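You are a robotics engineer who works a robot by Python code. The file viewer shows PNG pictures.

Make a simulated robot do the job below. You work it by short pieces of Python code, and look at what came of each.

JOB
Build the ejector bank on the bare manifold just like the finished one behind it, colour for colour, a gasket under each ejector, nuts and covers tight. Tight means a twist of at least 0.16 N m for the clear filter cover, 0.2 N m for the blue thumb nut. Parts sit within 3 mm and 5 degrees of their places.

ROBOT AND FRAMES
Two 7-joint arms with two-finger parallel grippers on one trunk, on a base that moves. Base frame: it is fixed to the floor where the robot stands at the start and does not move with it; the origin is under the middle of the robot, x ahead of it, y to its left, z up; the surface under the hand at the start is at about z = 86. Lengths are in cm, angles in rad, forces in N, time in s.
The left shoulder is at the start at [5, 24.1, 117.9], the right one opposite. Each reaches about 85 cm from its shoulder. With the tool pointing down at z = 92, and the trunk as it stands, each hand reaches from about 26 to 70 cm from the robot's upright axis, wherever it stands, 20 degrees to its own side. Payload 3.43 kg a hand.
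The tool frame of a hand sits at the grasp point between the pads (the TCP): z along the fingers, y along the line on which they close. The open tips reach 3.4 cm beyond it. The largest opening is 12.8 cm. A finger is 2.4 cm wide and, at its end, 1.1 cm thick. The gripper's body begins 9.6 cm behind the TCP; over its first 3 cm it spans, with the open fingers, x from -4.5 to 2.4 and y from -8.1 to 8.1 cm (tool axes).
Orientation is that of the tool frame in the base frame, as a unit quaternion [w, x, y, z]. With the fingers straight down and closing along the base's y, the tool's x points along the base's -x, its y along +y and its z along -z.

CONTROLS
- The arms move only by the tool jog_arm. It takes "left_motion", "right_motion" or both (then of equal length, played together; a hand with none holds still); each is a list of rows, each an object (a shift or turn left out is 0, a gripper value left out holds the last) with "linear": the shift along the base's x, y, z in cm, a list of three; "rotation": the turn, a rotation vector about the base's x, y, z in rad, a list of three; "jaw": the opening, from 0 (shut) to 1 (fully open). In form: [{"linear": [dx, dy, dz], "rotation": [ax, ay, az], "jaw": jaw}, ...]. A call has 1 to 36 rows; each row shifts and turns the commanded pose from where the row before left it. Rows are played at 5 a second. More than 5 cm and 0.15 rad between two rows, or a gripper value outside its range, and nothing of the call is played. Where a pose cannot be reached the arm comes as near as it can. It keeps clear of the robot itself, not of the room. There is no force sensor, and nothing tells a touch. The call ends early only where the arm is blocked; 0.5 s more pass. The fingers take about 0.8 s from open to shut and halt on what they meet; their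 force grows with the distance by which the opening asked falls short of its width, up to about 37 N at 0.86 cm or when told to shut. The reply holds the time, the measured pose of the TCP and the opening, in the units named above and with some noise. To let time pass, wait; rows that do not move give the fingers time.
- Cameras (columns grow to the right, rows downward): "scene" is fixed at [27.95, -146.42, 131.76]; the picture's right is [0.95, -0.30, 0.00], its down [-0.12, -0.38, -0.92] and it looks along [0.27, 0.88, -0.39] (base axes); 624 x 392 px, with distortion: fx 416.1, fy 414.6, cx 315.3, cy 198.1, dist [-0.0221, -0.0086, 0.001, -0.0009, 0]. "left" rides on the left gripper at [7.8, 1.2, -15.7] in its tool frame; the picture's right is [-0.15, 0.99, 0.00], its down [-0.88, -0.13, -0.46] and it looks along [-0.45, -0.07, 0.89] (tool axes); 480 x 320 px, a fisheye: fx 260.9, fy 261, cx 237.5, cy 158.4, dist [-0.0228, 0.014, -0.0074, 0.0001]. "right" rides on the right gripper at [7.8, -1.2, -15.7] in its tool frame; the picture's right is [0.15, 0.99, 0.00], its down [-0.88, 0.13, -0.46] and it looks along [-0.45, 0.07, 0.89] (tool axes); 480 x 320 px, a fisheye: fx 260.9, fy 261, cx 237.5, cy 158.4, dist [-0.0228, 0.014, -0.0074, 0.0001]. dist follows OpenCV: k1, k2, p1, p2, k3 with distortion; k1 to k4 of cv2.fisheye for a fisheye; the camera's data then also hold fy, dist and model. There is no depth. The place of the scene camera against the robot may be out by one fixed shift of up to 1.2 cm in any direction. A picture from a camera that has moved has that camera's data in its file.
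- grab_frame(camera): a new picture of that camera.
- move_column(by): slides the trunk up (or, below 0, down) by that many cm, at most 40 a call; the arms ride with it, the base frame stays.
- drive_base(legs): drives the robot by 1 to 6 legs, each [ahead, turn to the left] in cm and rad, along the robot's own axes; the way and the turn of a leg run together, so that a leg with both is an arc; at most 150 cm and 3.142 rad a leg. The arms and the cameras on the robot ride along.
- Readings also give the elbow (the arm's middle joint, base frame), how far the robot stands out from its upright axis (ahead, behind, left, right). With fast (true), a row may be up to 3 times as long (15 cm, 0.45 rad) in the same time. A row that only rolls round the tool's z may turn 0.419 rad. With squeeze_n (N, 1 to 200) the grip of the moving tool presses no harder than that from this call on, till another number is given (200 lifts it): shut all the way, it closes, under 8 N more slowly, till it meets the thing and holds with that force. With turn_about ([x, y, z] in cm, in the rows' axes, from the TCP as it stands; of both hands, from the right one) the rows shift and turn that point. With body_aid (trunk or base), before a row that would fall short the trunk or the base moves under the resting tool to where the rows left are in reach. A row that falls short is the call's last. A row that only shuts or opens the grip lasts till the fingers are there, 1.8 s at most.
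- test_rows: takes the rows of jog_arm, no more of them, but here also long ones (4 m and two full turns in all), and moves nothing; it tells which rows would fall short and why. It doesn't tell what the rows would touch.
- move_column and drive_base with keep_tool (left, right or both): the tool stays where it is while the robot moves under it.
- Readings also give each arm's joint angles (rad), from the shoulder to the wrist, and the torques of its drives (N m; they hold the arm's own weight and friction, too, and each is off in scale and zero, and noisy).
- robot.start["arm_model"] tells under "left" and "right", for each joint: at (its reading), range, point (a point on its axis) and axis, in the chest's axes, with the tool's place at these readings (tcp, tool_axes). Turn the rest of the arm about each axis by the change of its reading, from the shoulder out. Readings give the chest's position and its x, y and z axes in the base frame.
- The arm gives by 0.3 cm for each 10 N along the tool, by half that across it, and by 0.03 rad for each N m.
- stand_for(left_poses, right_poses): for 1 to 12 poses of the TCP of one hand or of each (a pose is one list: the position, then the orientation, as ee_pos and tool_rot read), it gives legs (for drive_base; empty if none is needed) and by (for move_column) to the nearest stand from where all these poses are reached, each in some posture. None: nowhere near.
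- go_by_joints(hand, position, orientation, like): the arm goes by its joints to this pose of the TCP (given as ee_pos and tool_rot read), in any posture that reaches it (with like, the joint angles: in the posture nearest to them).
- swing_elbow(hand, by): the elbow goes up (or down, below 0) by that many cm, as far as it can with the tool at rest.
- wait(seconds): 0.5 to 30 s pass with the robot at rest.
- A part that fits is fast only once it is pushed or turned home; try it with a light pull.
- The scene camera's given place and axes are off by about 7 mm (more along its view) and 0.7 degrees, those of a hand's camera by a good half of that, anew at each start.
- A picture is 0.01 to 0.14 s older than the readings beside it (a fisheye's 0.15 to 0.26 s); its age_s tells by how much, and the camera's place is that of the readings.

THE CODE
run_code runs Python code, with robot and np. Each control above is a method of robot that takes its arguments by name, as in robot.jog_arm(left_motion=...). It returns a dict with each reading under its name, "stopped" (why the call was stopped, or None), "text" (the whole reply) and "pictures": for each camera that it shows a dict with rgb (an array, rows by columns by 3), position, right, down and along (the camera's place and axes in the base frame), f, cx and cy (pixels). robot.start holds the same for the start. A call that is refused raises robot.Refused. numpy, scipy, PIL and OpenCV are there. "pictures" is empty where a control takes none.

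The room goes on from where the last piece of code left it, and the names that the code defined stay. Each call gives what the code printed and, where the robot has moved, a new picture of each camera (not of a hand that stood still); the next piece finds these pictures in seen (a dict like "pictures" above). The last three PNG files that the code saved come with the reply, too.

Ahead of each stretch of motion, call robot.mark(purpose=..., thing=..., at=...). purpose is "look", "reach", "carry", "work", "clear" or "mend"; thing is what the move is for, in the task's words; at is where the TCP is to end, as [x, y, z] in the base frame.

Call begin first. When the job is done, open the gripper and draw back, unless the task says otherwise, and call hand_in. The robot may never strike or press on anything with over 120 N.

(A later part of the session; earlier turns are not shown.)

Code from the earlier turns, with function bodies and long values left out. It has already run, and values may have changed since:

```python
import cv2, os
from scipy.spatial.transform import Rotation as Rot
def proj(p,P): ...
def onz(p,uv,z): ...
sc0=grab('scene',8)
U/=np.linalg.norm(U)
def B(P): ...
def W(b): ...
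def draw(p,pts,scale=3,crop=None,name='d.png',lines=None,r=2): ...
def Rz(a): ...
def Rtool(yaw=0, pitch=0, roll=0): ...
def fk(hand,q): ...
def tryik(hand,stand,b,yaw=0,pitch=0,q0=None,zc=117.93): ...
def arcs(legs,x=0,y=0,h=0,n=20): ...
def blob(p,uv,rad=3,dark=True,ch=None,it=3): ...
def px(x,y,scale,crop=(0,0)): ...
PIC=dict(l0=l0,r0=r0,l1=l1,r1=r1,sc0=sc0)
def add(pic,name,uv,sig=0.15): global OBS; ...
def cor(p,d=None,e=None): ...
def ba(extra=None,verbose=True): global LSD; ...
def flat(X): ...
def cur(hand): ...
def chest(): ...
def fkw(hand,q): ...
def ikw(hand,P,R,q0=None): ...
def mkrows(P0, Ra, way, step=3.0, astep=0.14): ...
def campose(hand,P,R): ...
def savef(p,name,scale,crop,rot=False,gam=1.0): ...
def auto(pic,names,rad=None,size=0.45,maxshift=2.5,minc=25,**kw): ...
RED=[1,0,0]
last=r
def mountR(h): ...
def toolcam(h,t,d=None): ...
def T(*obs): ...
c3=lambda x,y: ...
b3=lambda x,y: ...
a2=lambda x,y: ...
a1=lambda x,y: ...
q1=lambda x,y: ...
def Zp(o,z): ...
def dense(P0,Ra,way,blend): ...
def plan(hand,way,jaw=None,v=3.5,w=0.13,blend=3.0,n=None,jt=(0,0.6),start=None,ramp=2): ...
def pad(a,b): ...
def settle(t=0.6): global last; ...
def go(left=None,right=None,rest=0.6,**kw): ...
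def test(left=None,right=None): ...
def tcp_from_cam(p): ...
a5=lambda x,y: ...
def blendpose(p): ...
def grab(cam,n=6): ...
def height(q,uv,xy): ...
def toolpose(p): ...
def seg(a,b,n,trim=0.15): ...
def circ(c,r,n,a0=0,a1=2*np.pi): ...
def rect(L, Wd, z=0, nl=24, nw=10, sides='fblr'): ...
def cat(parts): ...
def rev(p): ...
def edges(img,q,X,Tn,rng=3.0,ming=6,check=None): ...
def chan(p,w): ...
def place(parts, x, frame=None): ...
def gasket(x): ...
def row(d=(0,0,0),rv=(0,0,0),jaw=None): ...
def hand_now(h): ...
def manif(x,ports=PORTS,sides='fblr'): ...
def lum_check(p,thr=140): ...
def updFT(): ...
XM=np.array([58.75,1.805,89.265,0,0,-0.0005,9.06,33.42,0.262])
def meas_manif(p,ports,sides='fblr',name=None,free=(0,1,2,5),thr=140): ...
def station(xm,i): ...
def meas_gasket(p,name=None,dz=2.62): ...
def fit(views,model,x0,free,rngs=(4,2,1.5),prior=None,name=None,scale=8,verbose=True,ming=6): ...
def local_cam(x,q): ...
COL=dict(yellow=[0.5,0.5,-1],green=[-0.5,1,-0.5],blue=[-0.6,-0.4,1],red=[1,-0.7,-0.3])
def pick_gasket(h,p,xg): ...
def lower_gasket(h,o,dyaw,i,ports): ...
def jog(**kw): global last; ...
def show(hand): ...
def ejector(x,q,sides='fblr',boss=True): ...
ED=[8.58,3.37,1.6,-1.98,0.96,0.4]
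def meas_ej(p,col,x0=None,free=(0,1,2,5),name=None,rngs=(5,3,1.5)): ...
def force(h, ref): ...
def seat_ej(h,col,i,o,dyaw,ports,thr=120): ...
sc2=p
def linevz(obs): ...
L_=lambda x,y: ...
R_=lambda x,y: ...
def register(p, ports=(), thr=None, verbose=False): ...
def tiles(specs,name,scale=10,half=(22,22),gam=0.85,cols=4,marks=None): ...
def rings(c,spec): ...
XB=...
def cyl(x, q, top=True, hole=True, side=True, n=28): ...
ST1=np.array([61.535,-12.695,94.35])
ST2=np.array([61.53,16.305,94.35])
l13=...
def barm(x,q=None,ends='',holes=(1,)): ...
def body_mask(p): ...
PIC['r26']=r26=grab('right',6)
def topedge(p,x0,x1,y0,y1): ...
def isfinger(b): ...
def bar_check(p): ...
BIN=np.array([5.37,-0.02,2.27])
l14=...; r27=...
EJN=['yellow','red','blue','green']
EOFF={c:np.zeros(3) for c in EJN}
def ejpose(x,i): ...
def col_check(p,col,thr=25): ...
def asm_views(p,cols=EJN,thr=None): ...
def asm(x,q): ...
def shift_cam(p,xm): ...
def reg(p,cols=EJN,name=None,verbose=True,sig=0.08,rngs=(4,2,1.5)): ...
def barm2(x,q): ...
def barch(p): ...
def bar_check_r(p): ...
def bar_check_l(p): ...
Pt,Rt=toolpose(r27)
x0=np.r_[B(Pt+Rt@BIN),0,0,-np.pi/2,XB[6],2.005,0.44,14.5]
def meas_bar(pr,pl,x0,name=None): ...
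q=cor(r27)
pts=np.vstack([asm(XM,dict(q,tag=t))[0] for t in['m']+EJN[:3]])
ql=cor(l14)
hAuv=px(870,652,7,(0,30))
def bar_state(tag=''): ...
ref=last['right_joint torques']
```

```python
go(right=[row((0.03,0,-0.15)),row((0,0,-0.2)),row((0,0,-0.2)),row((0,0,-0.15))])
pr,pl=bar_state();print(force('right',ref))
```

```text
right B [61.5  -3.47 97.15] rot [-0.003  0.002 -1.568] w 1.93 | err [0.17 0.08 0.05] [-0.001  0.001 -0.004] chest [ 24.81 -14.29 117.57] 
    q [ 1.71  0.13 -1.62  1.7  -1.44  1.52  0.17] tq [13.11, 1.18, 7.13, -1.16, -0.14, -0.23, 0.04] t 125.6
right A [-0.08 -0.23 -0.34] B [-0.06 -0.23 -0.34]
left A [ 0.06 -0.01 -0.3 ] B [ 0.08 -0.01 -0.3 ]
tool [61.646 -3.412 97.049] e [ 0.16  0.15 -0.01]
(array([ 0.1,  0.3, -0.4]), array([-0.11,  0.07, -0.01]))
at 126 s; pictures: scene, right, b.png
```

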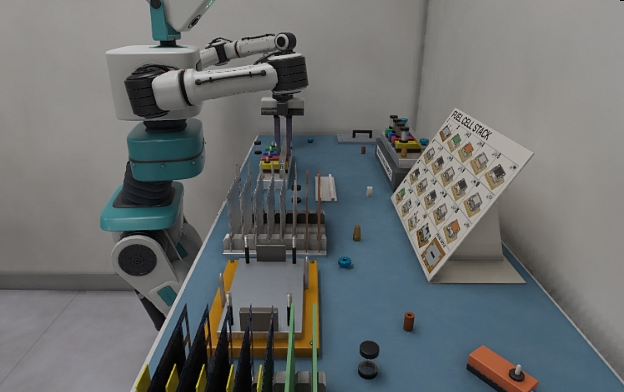

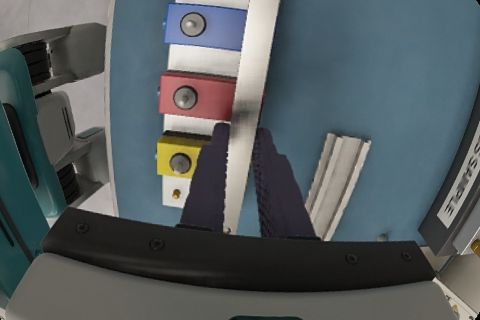

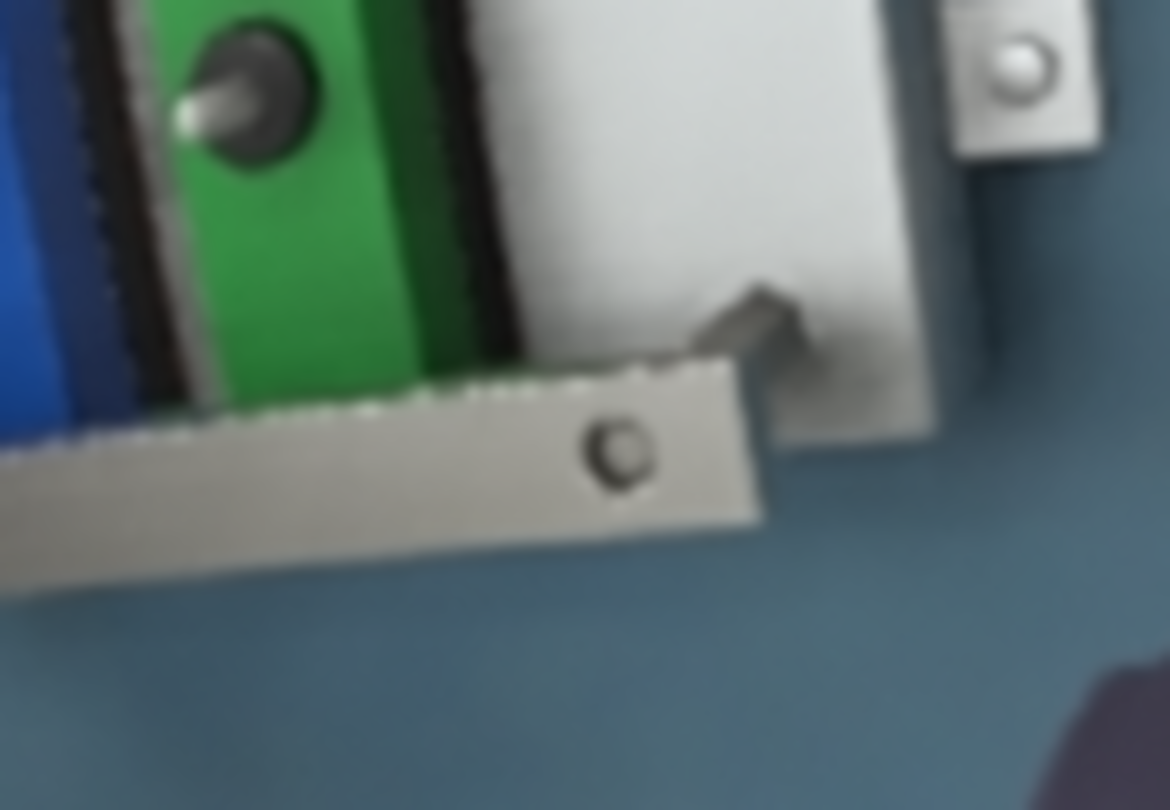

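```python
go(right=[row((0,0,-0.25)),row((0,0,-0.4)),row((0,0,-0.45)),row((0,0,-0.4)),row((0,0,-0.25)),row((0,0,-0.15))])
pr,pl=bar_state();print(force('right',ref))
```

```text
right B [61.44 -3.5  95.64] rot [-0.004 -0.003 -1.568] w 1.93 | err [0.12 0.05 0.44] [-0.005 -0.001 -0.004] chest [ 24.61 -14.18 117.6 ] 
    q [ 1.69  0.13 -1.64  1.7  -1.46  1.5   0.18] tq [9.99, 0.42, 4.42, -0.63, -0.13, -0.43, -0.01] t 127.7
right A [ 0.01 -0.15  1.1 ] B [ 0.   -0.15  1.1 ]
left A [0.11 0.   1.21] B [0.1  0.   1.21]
tool [61.567 -3.421 95.614] e [0.13 0.05 0.04]
(array([ 0.6, -0.4,  8.9]), array([-0.11,  0.16, -0.06]))
at 128 s; pictures: scene, right, b.png
```

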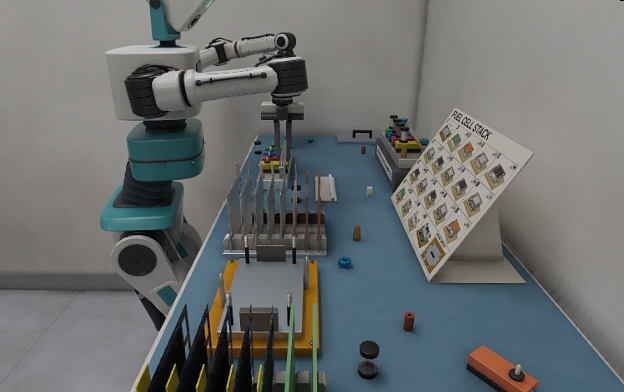

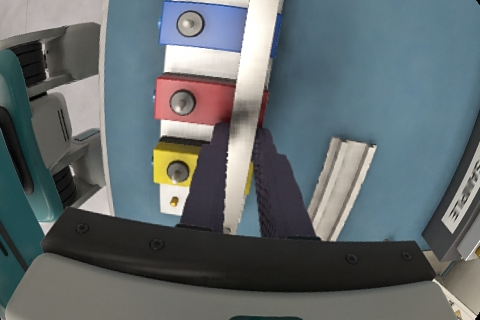

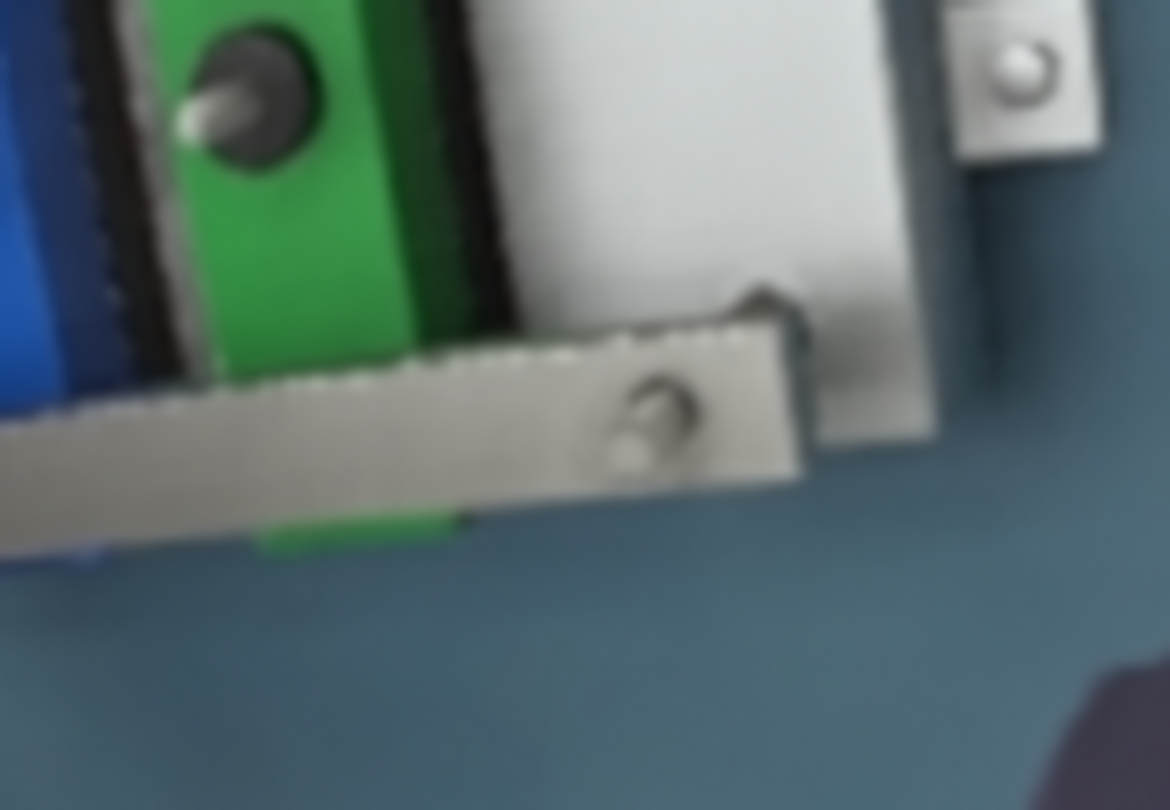

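```python
print('nut2',T(('r2',px(238,287,10,(114,55))),('r24',px(230,308,10,(13,87))),('r1',px(663,450,5,(0,20)))))
print('nut1',T(('l11',px(313,160,10,(267,0))),('l3',px(266,303,10,(370,126))),('l13',px(980,467,3)),('l2',px(1067,384,3))))
print('silencer top',T(('r5',px(208,1095,7)),('r1',px(937,660,5,(0,20))),('r24',(106,155)),('r26',(83,181))))
print('brown2 top',T(('r1',px(222,552,5,(0,20))),('r2',(58.2,102.7))))
print('coverC top',T(('r1',px(56,336,5,(0,20))),('r2',(28.5,65.5))))
tiles([(PIC['r2'],W([85.7,-77.5,89])),(PIC['r2'],W([78,-86.5,90])),(PIC['r24'],W([80.5,-46.5,89])),(PIC['r26'],W([80.5,-46.5,89]))],'a.png',10,(18,18))
q=cor(PIC['r4']);savef(PIC['r4'],'b.png',16,(195,150,250,215),rot=True)
savef(sc0 if 'f32' in sc0 else sc2,'c.png',16,(325,215,375,280))
```

```text
nut2 (array([ 77.25, -57.79,  87.7 ]), np.float64(0.3))
nut1 (array([70.11, 39.73, 87.76]), np.float64(1.8))
silencer top (array([ 80.91, -46.24,  89.75]), np.float64(0.4))
brown2 top (array([ 84.74, -74.87,  91.39]), np.float64(0.6))
coverC top (array([ 78.31, -85.73,  90.76]), np.float64(0.3))
tile origin 37 83
tile origin 10 45
tile origin 88 130
tile origin 65 155
at 128 s; pictures: a.png, b.png, c.png
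```

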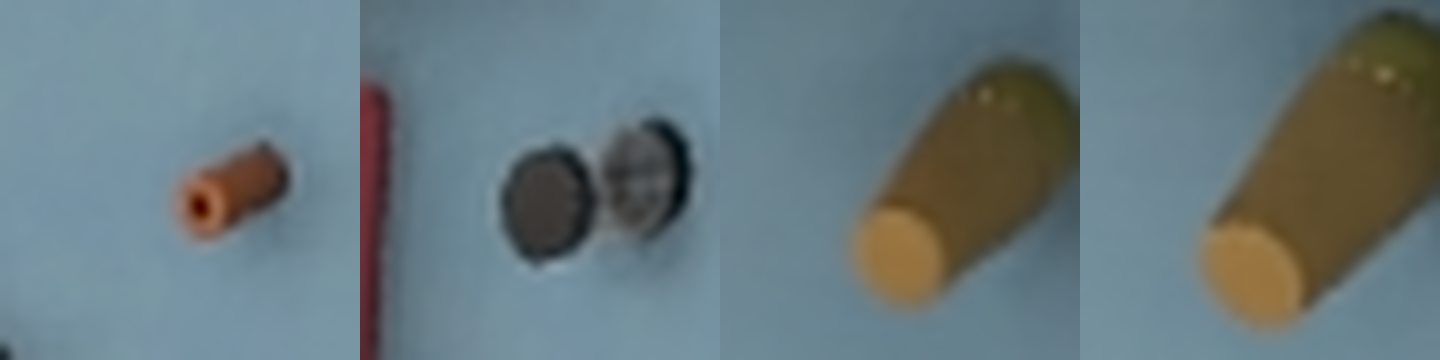

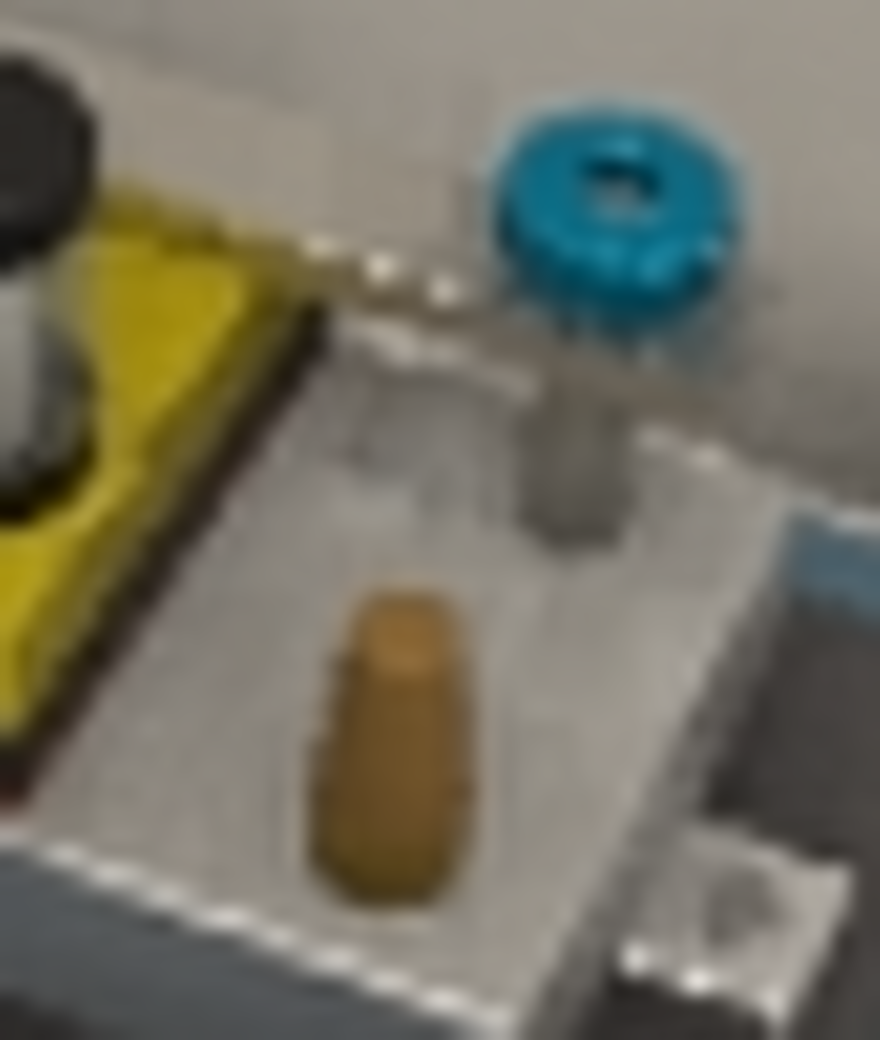

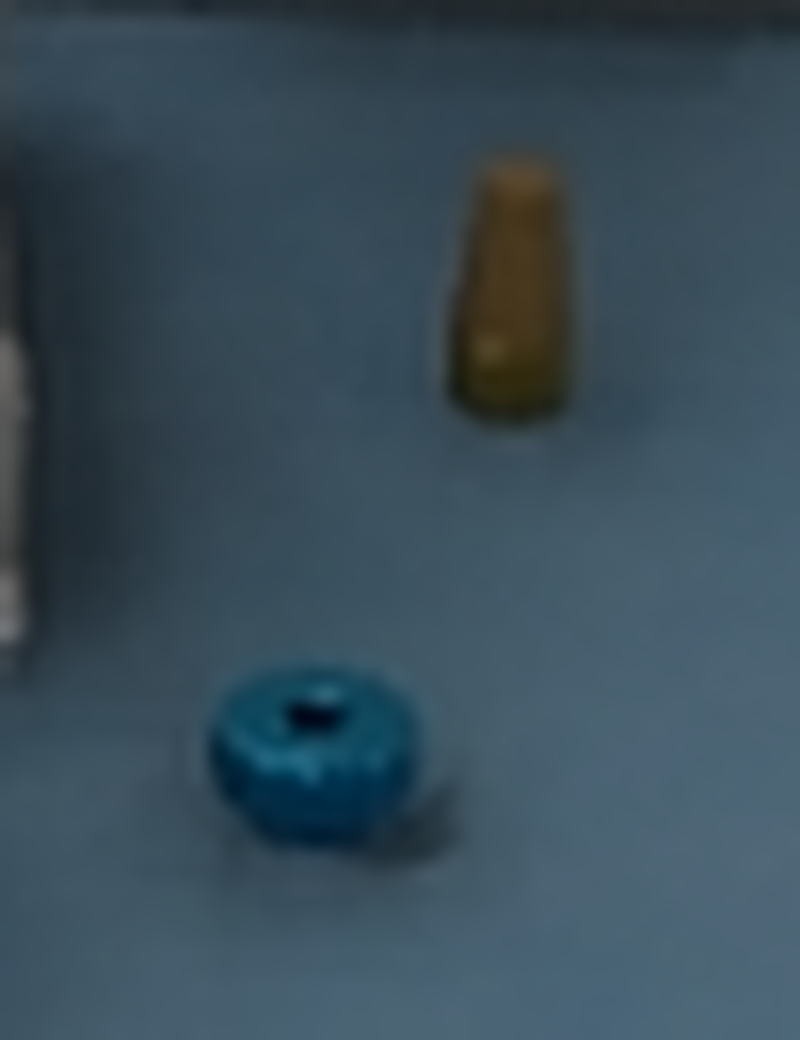

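```python
robot.mark(purpose='clear',thing='the clamp bar',at=cur('right')[0].tolist())
jog(right_motion=[row((0,0,0.4)),row(jaw=3.0)]);show('right')
Pr,Rr=hand_now('right');Pl_,Rl_=hand_now('left')
N2=W([77.25,-57.8,89.6]);N1=W([70.12,39.75,89.55])
rr=plan('right',[(Pr+[0,0,5],Rr,2.5),(W([79,-27,101]),Rtool(-0.6),7),(W([78.2,-56.5,99]),Rtool(),4),(N2+[0,0,4],Rtool(),1.5),(N2,Rtool())],start=(Pr,Rr),v=4,jaw=3.9,jt=(0.4,))
ll=plan('left',[(N1+[0,0,7],Rtool(1.85),3),(N1+[0,0,3],Rtool(2.0),1),(N1,Rtool(2.0))],start=(Pl_,Rl_),n=len(rr),jaw=4.1,jt=(0.3,))
if test(ll,rr):
    robot.mark(purpose='reach',thing='the two blue thumb nuts',at=N2.tolist())
    go(ll,rr)
    PIC['l15']=l15=grab('left',8);PIC['r28']=r28=grab('right',6);print(B(toolpose(r28)[0]),B(toolpose(l15)[0]))
    savef(r28,'a.png',10,(190,90,300,180),gam=0.8);savef(l15,'b.png',10,(180,80,290,170),gam=0.8)
```

```text
right B [61.42 -3.7  95.53] rot [ 0.     0.    -1.569] w 2.97 | err [ 0.1  -0.15 -0.07] [-0.    -0.002 -0.005] chest [ 24.65 -14.18 117.59] 
    q [ 1.69  0.13 -1.64  1.7  -1.46  1.5   0.18] tq [11.39, 0.96, 6.12, -0.56, -0.13, -0.12, 0.05] t 128.6
21 every row is in reach
left B [70.   39.68 89.69] rot [-0.001  0.007  2.004] w 4.08 | err [-0.17 -0.06  0.25] [ 0.003  0.003 -0.004] chest [ 24.75 -14.23 118.09] 
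    q [ 1.58  0.93 -1.76  1.11  1.66 -1.42  1.99] tq [13.73, 0.76, 4.76, -0.66, 0.01, -0.02, 0.03] t 133.9
right B [ 77.19 -57.63  89.71] rot [-0.002  0.002  0.002] w 3.84 | err [ 0.18 -0.01 -0.03] [-0.001  0.003 -0.005] chest [ 24.75 -14.23 118.09] 
    q [ 1.44  1.35 -1.56  1.47 -1.59  1.45 -2.84] tq [8.42, 1.74, 5.7, -0.15, -0.04, 0.02, 0.04] t 133.9
[ 77.291 -57.569  89.696] [70.124 39.743 89.579]
at 134 s; pictures: scene, right, left, a.png, b.png
```

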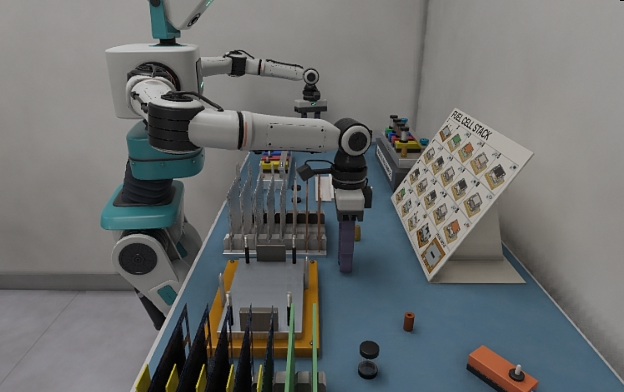

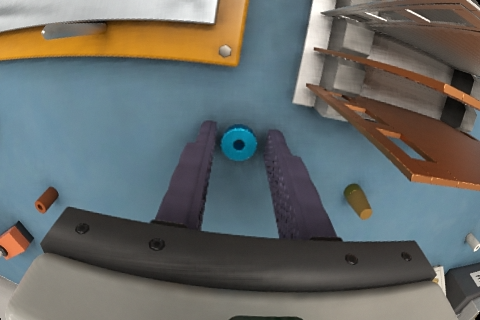

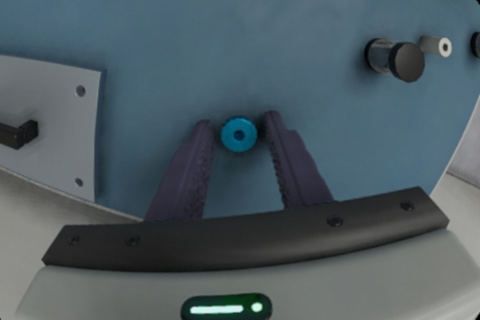

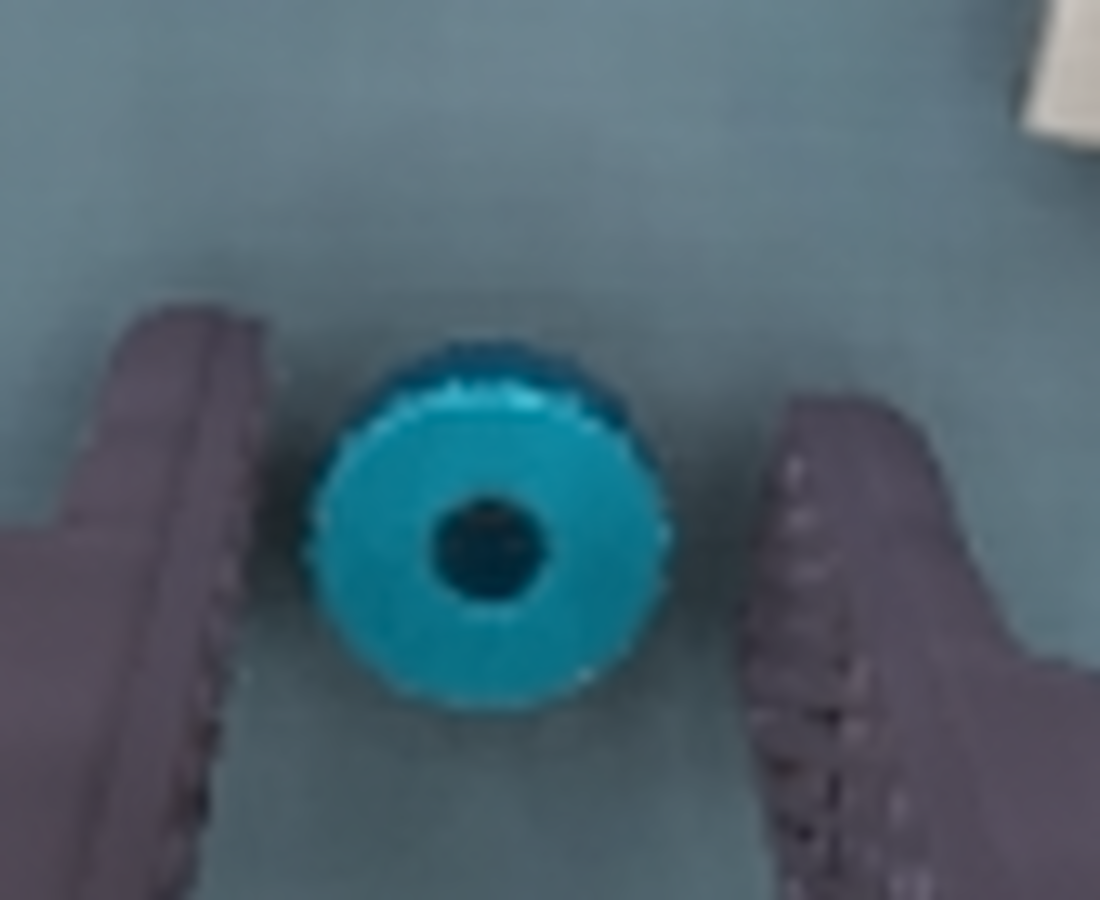

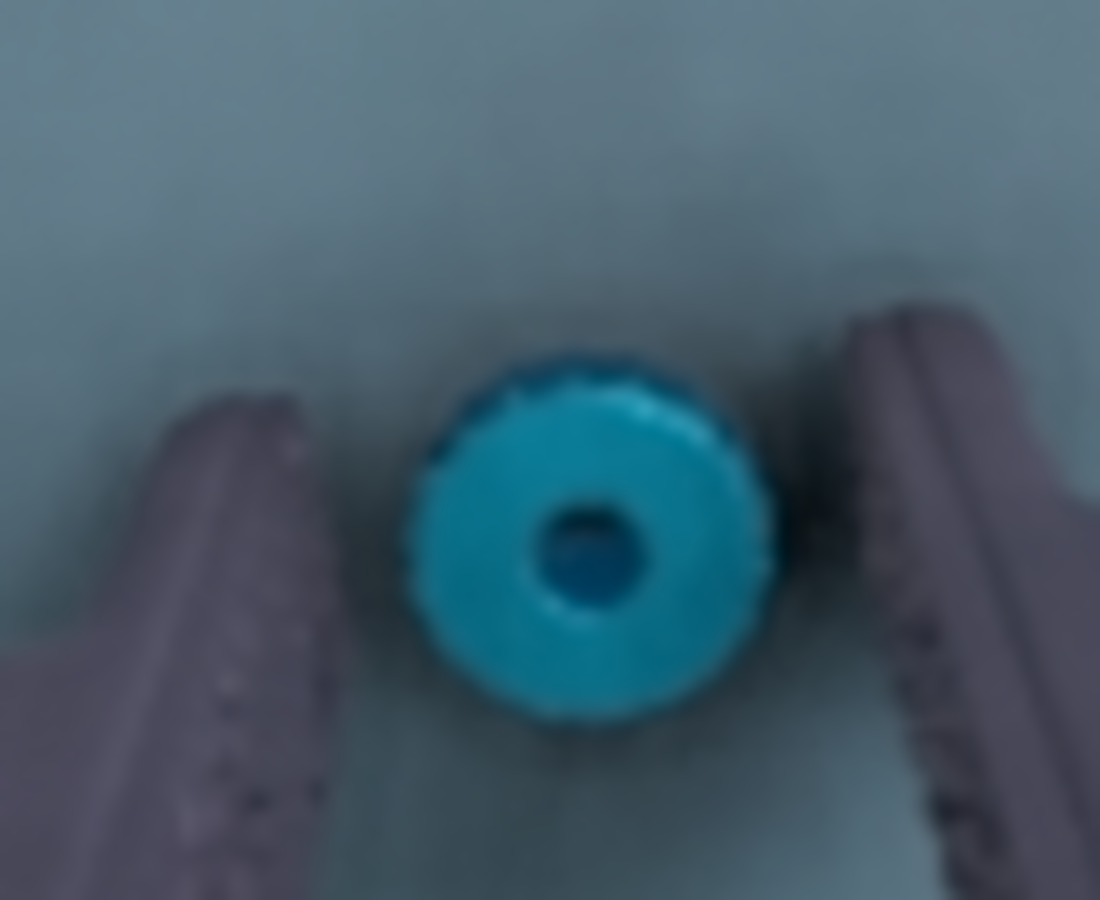

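```python
NUTC=[-1,0.8,0.3]
def nutm(x,q):
    c=local_cam(x,q);a=np.arctan2(c[1],c[0])
    return place(cat([circ((0,0,-0.1),x[6],24,a+1.35,a+2*np.pi-1.35),rev(circ((0,0,-0.03),x[7],20))]),x)
def meas_nut(p,b0,free=(0,1,6,7),name=None,rngs=(6,3,1.5)):
    x=fit([(cor(p),chan(p,NUTC))],nutm,[*b0,0,0,0,1.3,0.42],free,rngs=rngs,name=name,scale=12)
    Pt,Rt=toolpose(p);loc=Rt.T@(W(x[:3])-Pt);print('in tool',loc);return x,loc
xn2,loc2=meas_nut(r28,[77.25,-57.7,87.72],name='a.png');xn1,loc1=meas_nut(l15,[70.12,39.75,87.72],name='b.png')
dr=xn2[:3]-B(toolpose(r28)[0]);dl=xn1[:3]-B(toolpose(l15)[0]);print(dr,dl)
```

```text
fit n [44] med 0.09 x [ 77.393 -57.742  87.72    0.      0.      0.      1.329   0.42 ]
in tool [-0.107 -0.166  1.976]
fit n [44] med 0.10 x [70.073 39.836 87.72   0.     0.     0.     1.331  0.407]
in tool [-0.112 -0.006  1.858]
[ 0.102 -0.172 -1.976] [-0.05   0.094 -1.859]
at 134 s; pictures: a.png, b.png
```

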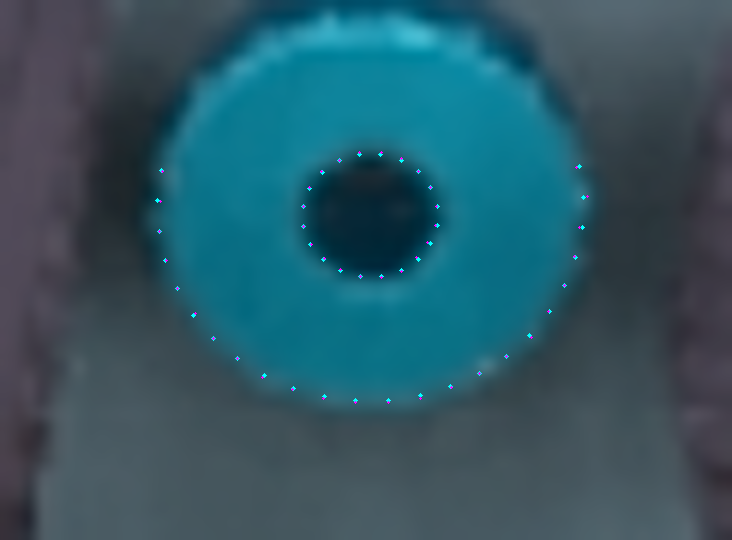

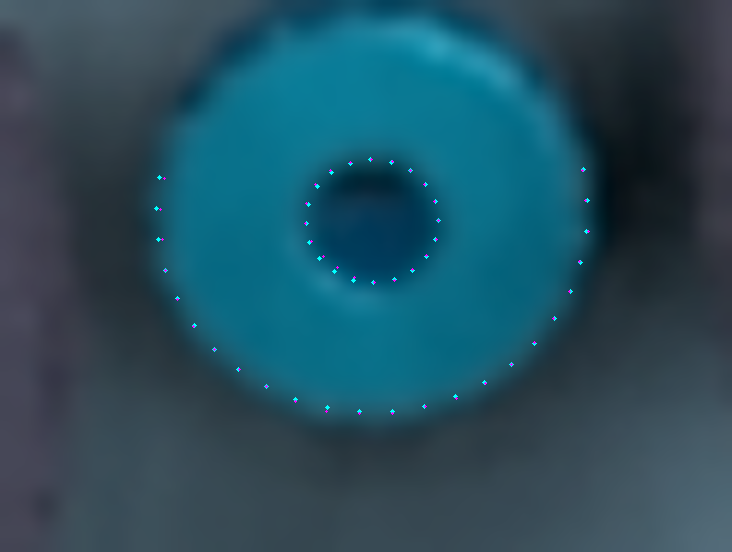

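```python
jog(right_motion=[row((0.08,-0.17,-0.08)),row(jaw=0)],left_motion=[row((-0.05,0.09,-0.03)),row(jaw=0)],squeeze_n=20);show('right');show('left')
pr=grab('right',5);pl=grab('left',6)
xn2,loc2=meas_nut(pr,xn2[:3]);xn1,loc1=meas_nut(pl,xn1[:3])
assert 2.3<last['right_width']<2.8 and 2.3<last['left_width']<2.8
Pr,Rr=toolpose(pr);Pl_,Rl_=toolpose(pl)
Rgr=Rtool(1.38);Rgl=Rtool(2.0)
tr=W(ST1+[0,0,1.9])-Rgr@loc2;tl=W(ST2+[0,0,1.9])-Rgl@loc1
rr=plan('right',[(Pr+[0,0,9.5]+0.8*U,Rr,4),(W([78.5,-30,101]),Rtool(0.7),7),(tr+[0,0,3],Rgr,2),(tr,Rgr)],start=(Pr,Rr),v=4)
ll=plan('left',[(Pl_+[0,0,9],Rl_,4),(tl+[0,0,3],Rgl,2),(tl,Rgl)],start=(Pl_,Rl_),n=len(rr))
if test(ll,rr):
    robot.mark(purpose='carry',thing='the two blue thumb nuts',at=(tr-[0,0,1.6]).tolist())
    go(ll,rr)
    PIC['l16']=l16=grab('left',8);PIC['r29']=r29=grab('right',6);print(B(toolpose(r29)[0]),B(toolpose(l16)[0]))
    savef(r29,'a.png',4,(80,0,400,250));savef(l16,'b.png',4,(80,0,400,250))
```

```text
right B [ 77.28 -57.83  89.69] rot [-0.002  0.002  0.002] w 2.34 | err [ 0.2  -0.03  0.03] [-0.001  0.003 -0.005] chest [ 24.76 -14.23 118.09] 
    q [ 1.44  1.35 -1.56  1.46 -1.59  1.45 -2.84] tq [8.1, 1.25, 5.77, -0.24, -0.02, -0.05, 0.04] t 135.2
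left B [70.07 39.74 89.51] rot [-0.001  0.007  2.004] w 2.48 | err [-0.05 -0.09  0.1 ] [ 0.003  0.003 -0.004] chest [ 24.76 -14.23 118.09] 
    q [ 1.58  0.93 -1.76  1.11  1.66 -1.42  1.98] tq [13.74, 0.01, 4.84, -0.54, -0.03, 0.02, 0.04] t 135.2
fit n [42] med 0.12 x [ 77.315 -57.777  87.72    0.      0.      0.      1.324   0.415]
in tool [ 0.037 -0.012  1.87 ]
fit n [44] med 0.18 x [70.056 39.876 87.72   0.     0.     0.     1.315  0.401]
in tool [-0.073  0.022  1.885]
18 every row is in reach
left B [61.43 16.3  97.98] rot [ 0.003 -0.002  2.004] w 2.48 | err [-0.16  0.05  0.04] [ 0.005  0.005 -0.   ] chest [ 24.63 -14.3  118.15] 
    q [ 1.8   0.94 -1.73  1.97  1.7  -1.54  2.84] tq [11.45, -1.15, 5.39, -0.83, 0.01, 0.05, 0.02] t 140.0
right B [ 61.17 -12.58  98.  ] rot [0.008 0.006 1.383] w 2.34 | err [-0.09  0.11 -0.19] [-0.003  0.007 -0.001] chest [ 24.63 -14.3  118.15] 
    q [ 1.64  0.43 -1.53  1.99 -1.48  1.61 -2.78] tq [11.28, 0.18, 5.6, -0.66, -0.04, 0.0, 0.04] t 140.0
[ 61.176 -12.542  98.102] [61.56  16.417 97.954]
at 140 s; pictures: scene, right, left, a.png, b.png
```

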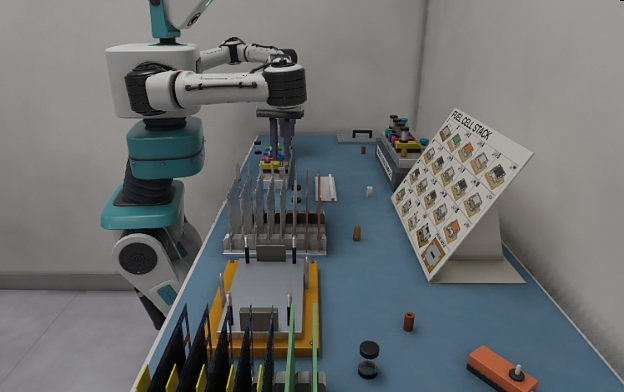

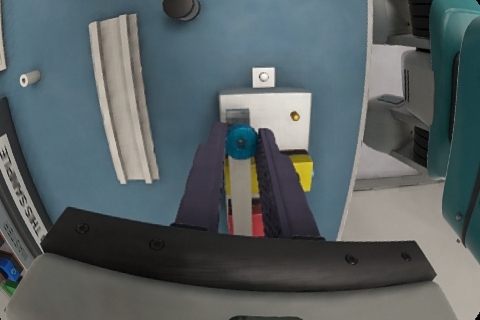

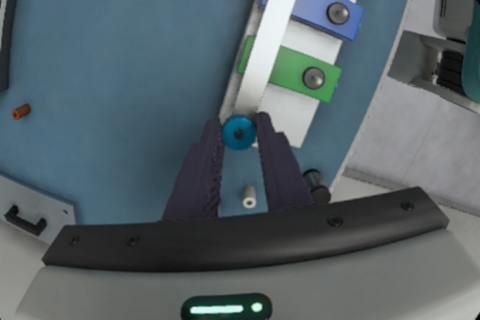

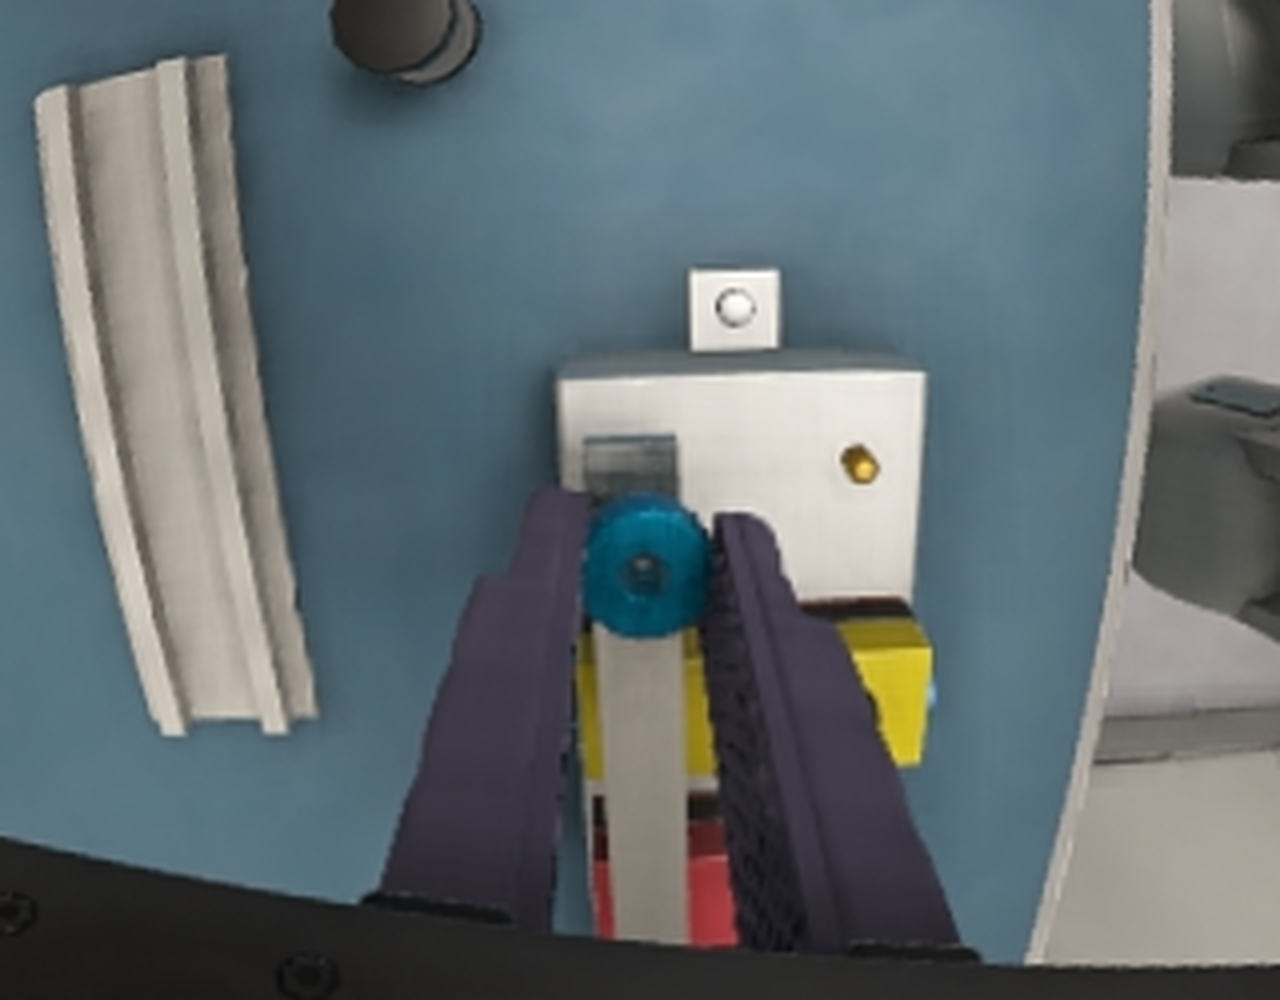

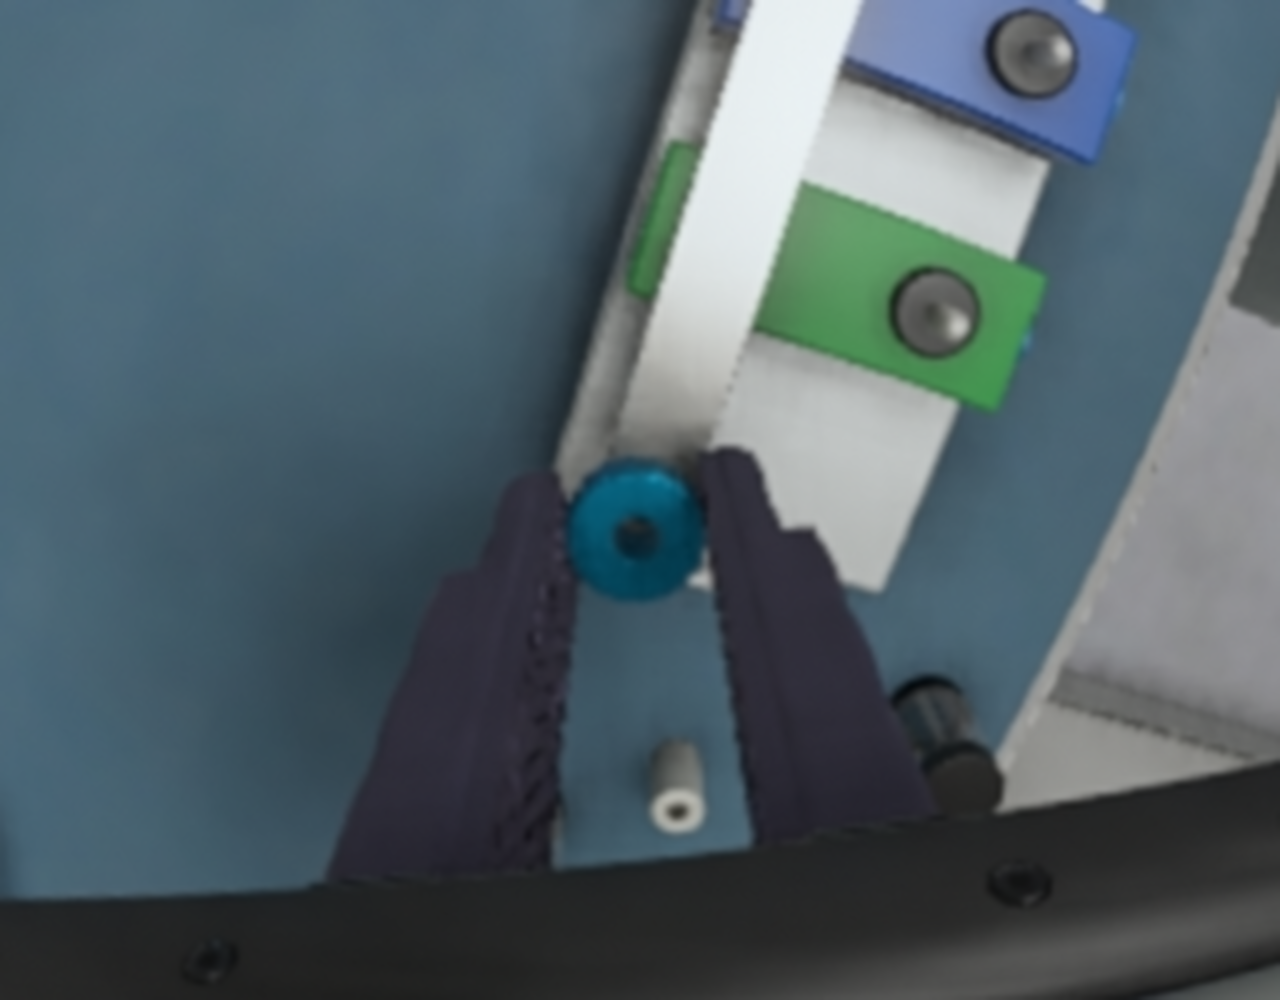

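```python
def manif2(x,q):
    c=local_cam(x,q);parts=[];vis=dict(f=c[0]<-4.6,b=c[0]>4.6,r=c[1]<-16.8,l=c[1]>16.8)
    for s_ in 'fblr': parts+=rect(9.06,33.48,-0.05,nl=16,nw=60,sides=s_) if vis[s_] else rect(9.16,33.58,-0.1,nl=16,nw=60,sides=s_)
    return place(cat(parts),x)
BOXES=[(np.array([-4.3,6.0*i-9-1.7,0]),np.array([4.3,6.0*i-9+1.7,3.0])) for i in range(4)]+[(np.array([1.78,-16.2,3.0]),np.array([3.78,16.2,3.8]))]
def hidden(q,X,skip=None,pad=0.18):
    # points (world) hidden by the ejectors, the bar, extra things or the fingers
    Xb=B(X)-XM[:3];c=B(q['position'])-XM[:3];out=np.zeros(len(X),bool)
    def hit(P,c,lo,hi):
        d=c-P;d=np.where(np.abs(d)<1e-9,1e-9,d);t0=(lo-P)/d;t1=(hi-P)/d
        return (np.minimum(t0,t1).max(1)<np.maximum(t0,t1).min(1))&(np.maximum(t0,t1).min(1)>0.004)&(np.minimum(t0,t1).max(1)<1)
    for j,(lo,hi) in enumerate(BOXES):
        if j!=skip: out|=hit(Xb,c,lo-[pad,pad,0],hi+[pad,pad,0])
    Pt,Rt,w,held=q['hand'];Xt=(X-Pt)@Rt;ct=(q['position']-Pt)@Rt
    for s_ in(1,-1):
        a,b=sorted([s_*(w/2-0.1),s_*(w/2+1.3)]);out|=hit(Xt,ct,np.array([-1.35,a,-10]),np.array([1.35,b,3.15]))
        a,b=sorted([s_*(w/2-0.1),s_*(w/2+1.8)]);out|=hit(Xt,ct,np.array([-1.35,a,-10]),np.array([1.35,b,-1.2]))
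    out|=hit(Xt,ct,np.array([-4.5,-7,-15]),np.array([2.2,7,-9.4]))
    if held is not None: out|=hit(Xt,ct,np.array(held[0]),np.array(held[1]))
    return out
def asm_raw(x,q):
    if q['tag']=='m': return manif2(x,q)
    return ejector(ejpose(x,EJN.index(q['tag'])),q,boss=q.get('boss',True))
def asm(x,q):
    X,Tn=asm_raw(x,q);return X[q['keep']],Tn[q['keep']]
HASBOSS={c:True for c in EJN}
def reg(p,name=None,verbose=True,sig=0.12,rngs=(4,2,1.5),held=None,apply=True):
    thr=100 if p['cam']=='left' else 110;Pt,Rt=toolpose(p);base=dict(cor(p),hand=(Pt,Rt,p['width'],held));vs=[]
    for j,tag in enumerate(['m']+EJN):
        q=dict(base,tag=tag,boss=HASBOSS.get(tag,True));X,_=asm_raw(XM,q);uv=proj(q,X)
        q['keep']=~hidden(q,X,j-1)&(uv[:,0]>6)&(uv[:,0]<473)&(uv[:,1]>6)&(uv[:,1]<300)
        if q['keep'].sum()<5: continue
        vs.append((q,chan(p,RED),lum_check(p,thr)) if tag=='m' else (q,chan(p,COL[tag]),col_check(p,tag,dict(yellow=30,red=20,blue=40,green=18)[tag])))
    pr_=lambda y:np.r_[(y[:3]-XM[:3])/sig,(y[5]-XM[5])/0.002]*0.35
    xm=fit(vs,asm,XM,(0,1,2,5),prior=pr_,verbose=verbose,rngs=rngs)
    if name:
        pts=np.vstack([asm(xm,v[0])[0] for v in vs]);uv=proj(base,pts);c0=np.clip(uv.min(0).astype(int)-15,0,None);c1=uv.max(0).astype(int)+15
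        draw(base,pts,int(min(8,1500//(c1[0]-c0[0]),1100//(c1[1]-c0[1]))),(*c0,*c1),name,r=1)
    if apply: shift_cam(p,xm)
    return xm
NUTBOX=([-1.5,-1.5,1.7],[1.5,1.5,3.5])
def held_nut(p,loc,name=None):
    Pt,Rt=toolpose(p);b0=B(Pt+Rt@loc)
    x=fit([(cor(p),chan(p,NUTC))],nutm,[*b0,0,0,0,1.32,0.41],(0,1,6,7),rngs=(4,2,1.5),name=name,scale=12,verbose=False)
    print('nut',x[:3],'r',x[6:8],'in tool',Rt.T@(W(x[:3])-Pt));return x[:3]
reg(r29,'a.png',held=NUTBOX);reg(l16,'b.png',held=NUTBOX)
print('right',ST1-held_nut(r29,loc2),'left',ST2-held_nut(l16,loc1))
```

```text
fit n [33, 16, 5] med 0.23 x [58.567  1.985 89.37   0.     0.     0.002  9.06  33.42   0.262]
fit n [26, 23, 74] med 0.24 x [58.509  1.977 89.355  0.     0.    -0.011  9.06  33.42   0.262]
nut [ 61.306 -12.767  96.126] r [1.293 0.443] in tool [ 0.044 -0.001  1.87 ]
nut [61.616 16.322 95.98 ] r [1.276 0.427] in tool [-0.058  0.007  1.885]
right [ 0.229  0.072 -1.776] left [-0.086 -0.017 -1.63 ]
at 140 s; pictures: a.png, b.png
```

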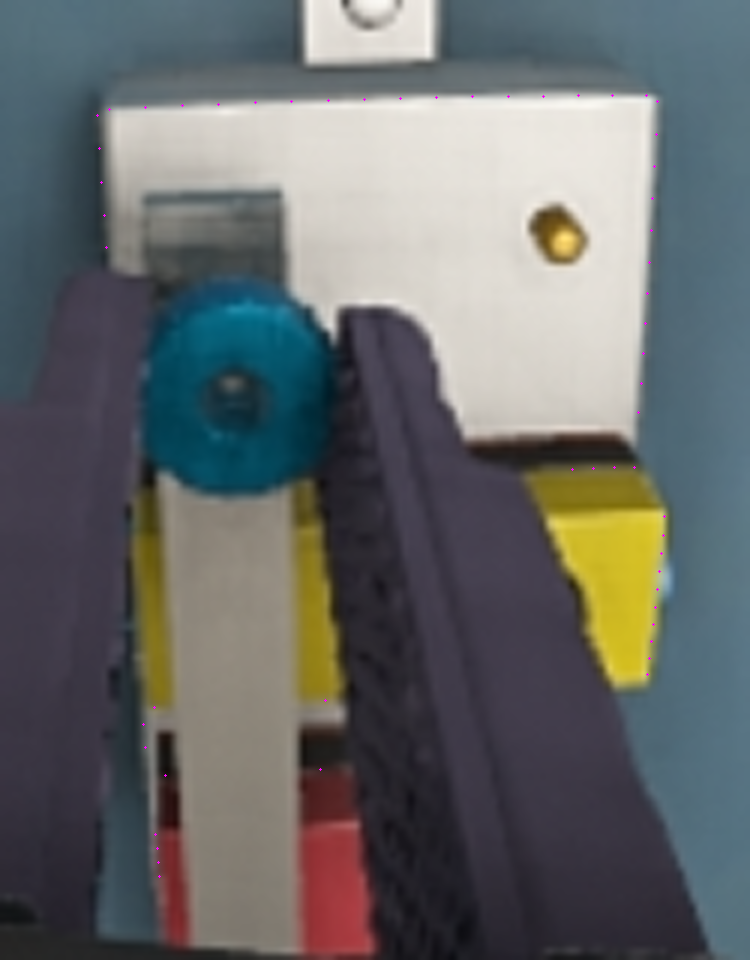

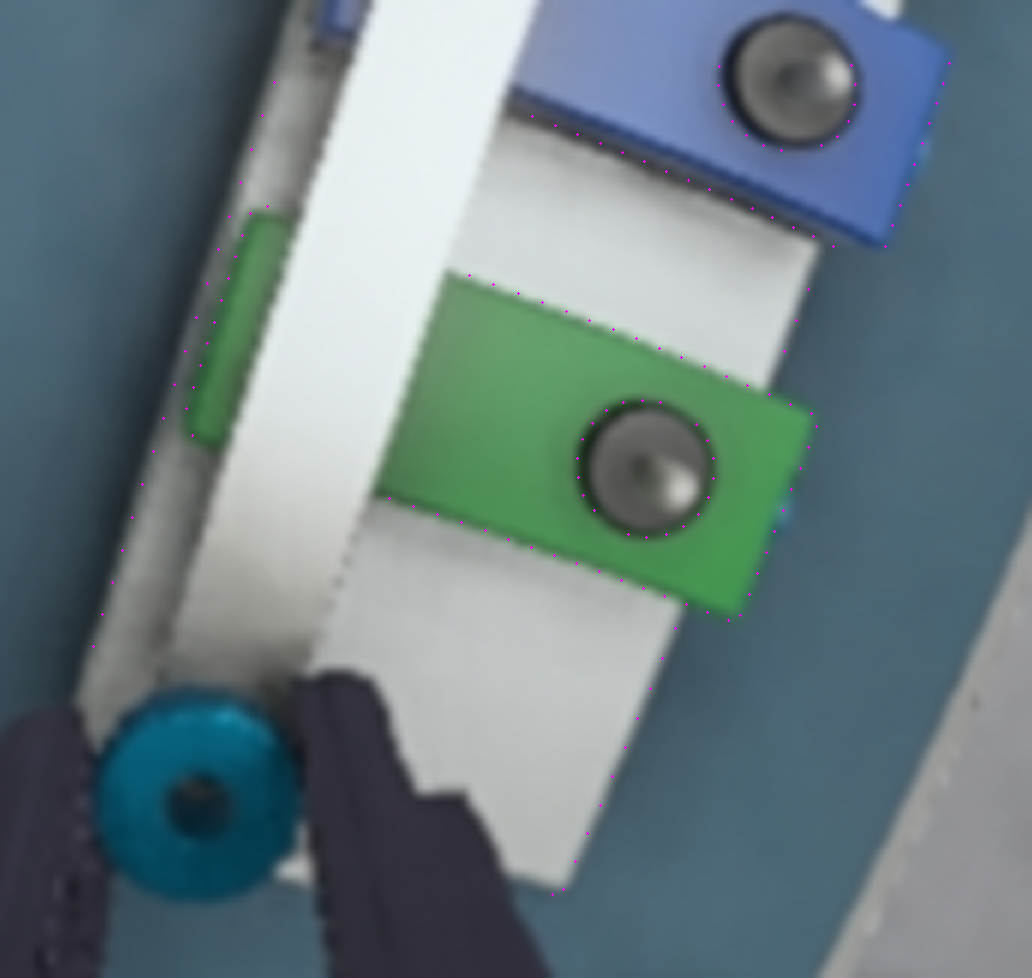

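```python
def views_for(p,held=None,tags=None):
    thr=100 if p['cam']=='left' else 110;Pt,Rt=toolpose(p);base=dict(cor(p),hand=(Pt,Rt,p['width'],held));vs=[]
    for j,tag in enumerate(['m']+EJN):
        if tags is not None and tag not in tags: continue
        q=dict(base,tag=tag,boss=HASBOSS.get(tag,True));X,_=asm_raw(XM,q);uv=proj(q,X)
        q['keep']=~hidden(q,X,j-1)&(uv[:,0]>6)&(uv[:,0]<473)&(uv[:,1]>6)&(uv[:,1]<300)
        if q['keep'].sum()<5: continue
        vs.append((q,chan(p,RED),lum_check(p,thr)) if tag=='m' else (q,chan(p,COL[tag]),col_check(p,tag,dict(yellow=30,red=20,blue=40,green=18)[tag])))
    return vs
EJBOX=([-4.5,-1.9,0.9],[4.5,1.9,4.1]);BARBOX=([-12,-1.2,2.1],[22,1.2,3.3])
PIC['r27b']=pr if False else r27
sets=[('l13',None,None),('l12',EJBOX,['m','yellow','blue','green']),('l10',EJBOX,['m','yellow','blue']),('l8',([-4.5,-1.9,2.4],[4.5,1.9,2.9]),['m','yellow','blue']),('l5',EJBOX,['m','blue']),('r27',BARBOX,None),('l16',NUTBOX,None),('r29',NUTBOX,None)]
for k,_,_ in sets:
    PIC[k]['e']=np.zeros(6); PIC[k].setdefault('width',3.4)
VS=[]
for i,(k,held,tags) in enumerate(sets):
    for v in views_for(PIC[k],held,tags): v[0]['pi']=i;VS.append(v)
NP=len(sets)
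def joint(x,q):
    y=XM.copy();y[:3]+=x[16+4*q['pi']:19+4*q['pi']];y[5]+=x[19+4*q['pi']]
    if q['tag']=='m': X,Tn=manif2(y,q)
    else:
        i=EJN.index(q['tag']);R=Rot.from_euler('xyz',y[3:6]);o=x[3*i:3*i+3]
        e=np.r_[y[:3]+R.apply([o[0],6.0*i-9+o[1],3.0+x[12]]),0,0,y[5]+o[2],ED];e[9]+=x[13];e[11]+=x[14];e[8]+=x[15]
        X,Tn=ejector(e,q)
    return X[q['keep']],Tn[q['keep']]
sg=np.r_[[0.06,0.06,0.015]*4,0.05,0.05,0.1,0.1,[0.12,0.12,0.08,0.001]*NP]
xj=fit(VS,joint,np.zeros(16+4*NP),range(16+4*NP),prior=lambda y:0.6*y/sg,verbose=False)
print(xj[:12].reshape(4,3),xj[12:16]);print(xj[16:].reshape(-1,4))
```

```text
[[ 0.009  0.007  0.003]
 [ 0.032  0.057  0.003]
 [-0.019 -0.038 -0.   ]
 [ 0.052  0.074  0.005]] [ 0.033 -0.01   0.008  0.034]
[[ 0.024 -0.035  0.005 -0.001]
 [-0.033 -0.047 -0.07   0.   ]
 [-0.077  0.007  0.063 -0.   ]
 [ 0.005 -0.084  0.035 -0.001]
 [-0.036  0.019 -0.067  0.003]
 [-0.156 -0.165 -0.026  0.   ]
 [-0.269  0.112 -0.016 -0.008]
 [-0.192  0.205  0.008  0.   ]]
at 140 s; pictures: none, as the robot has not moved
```

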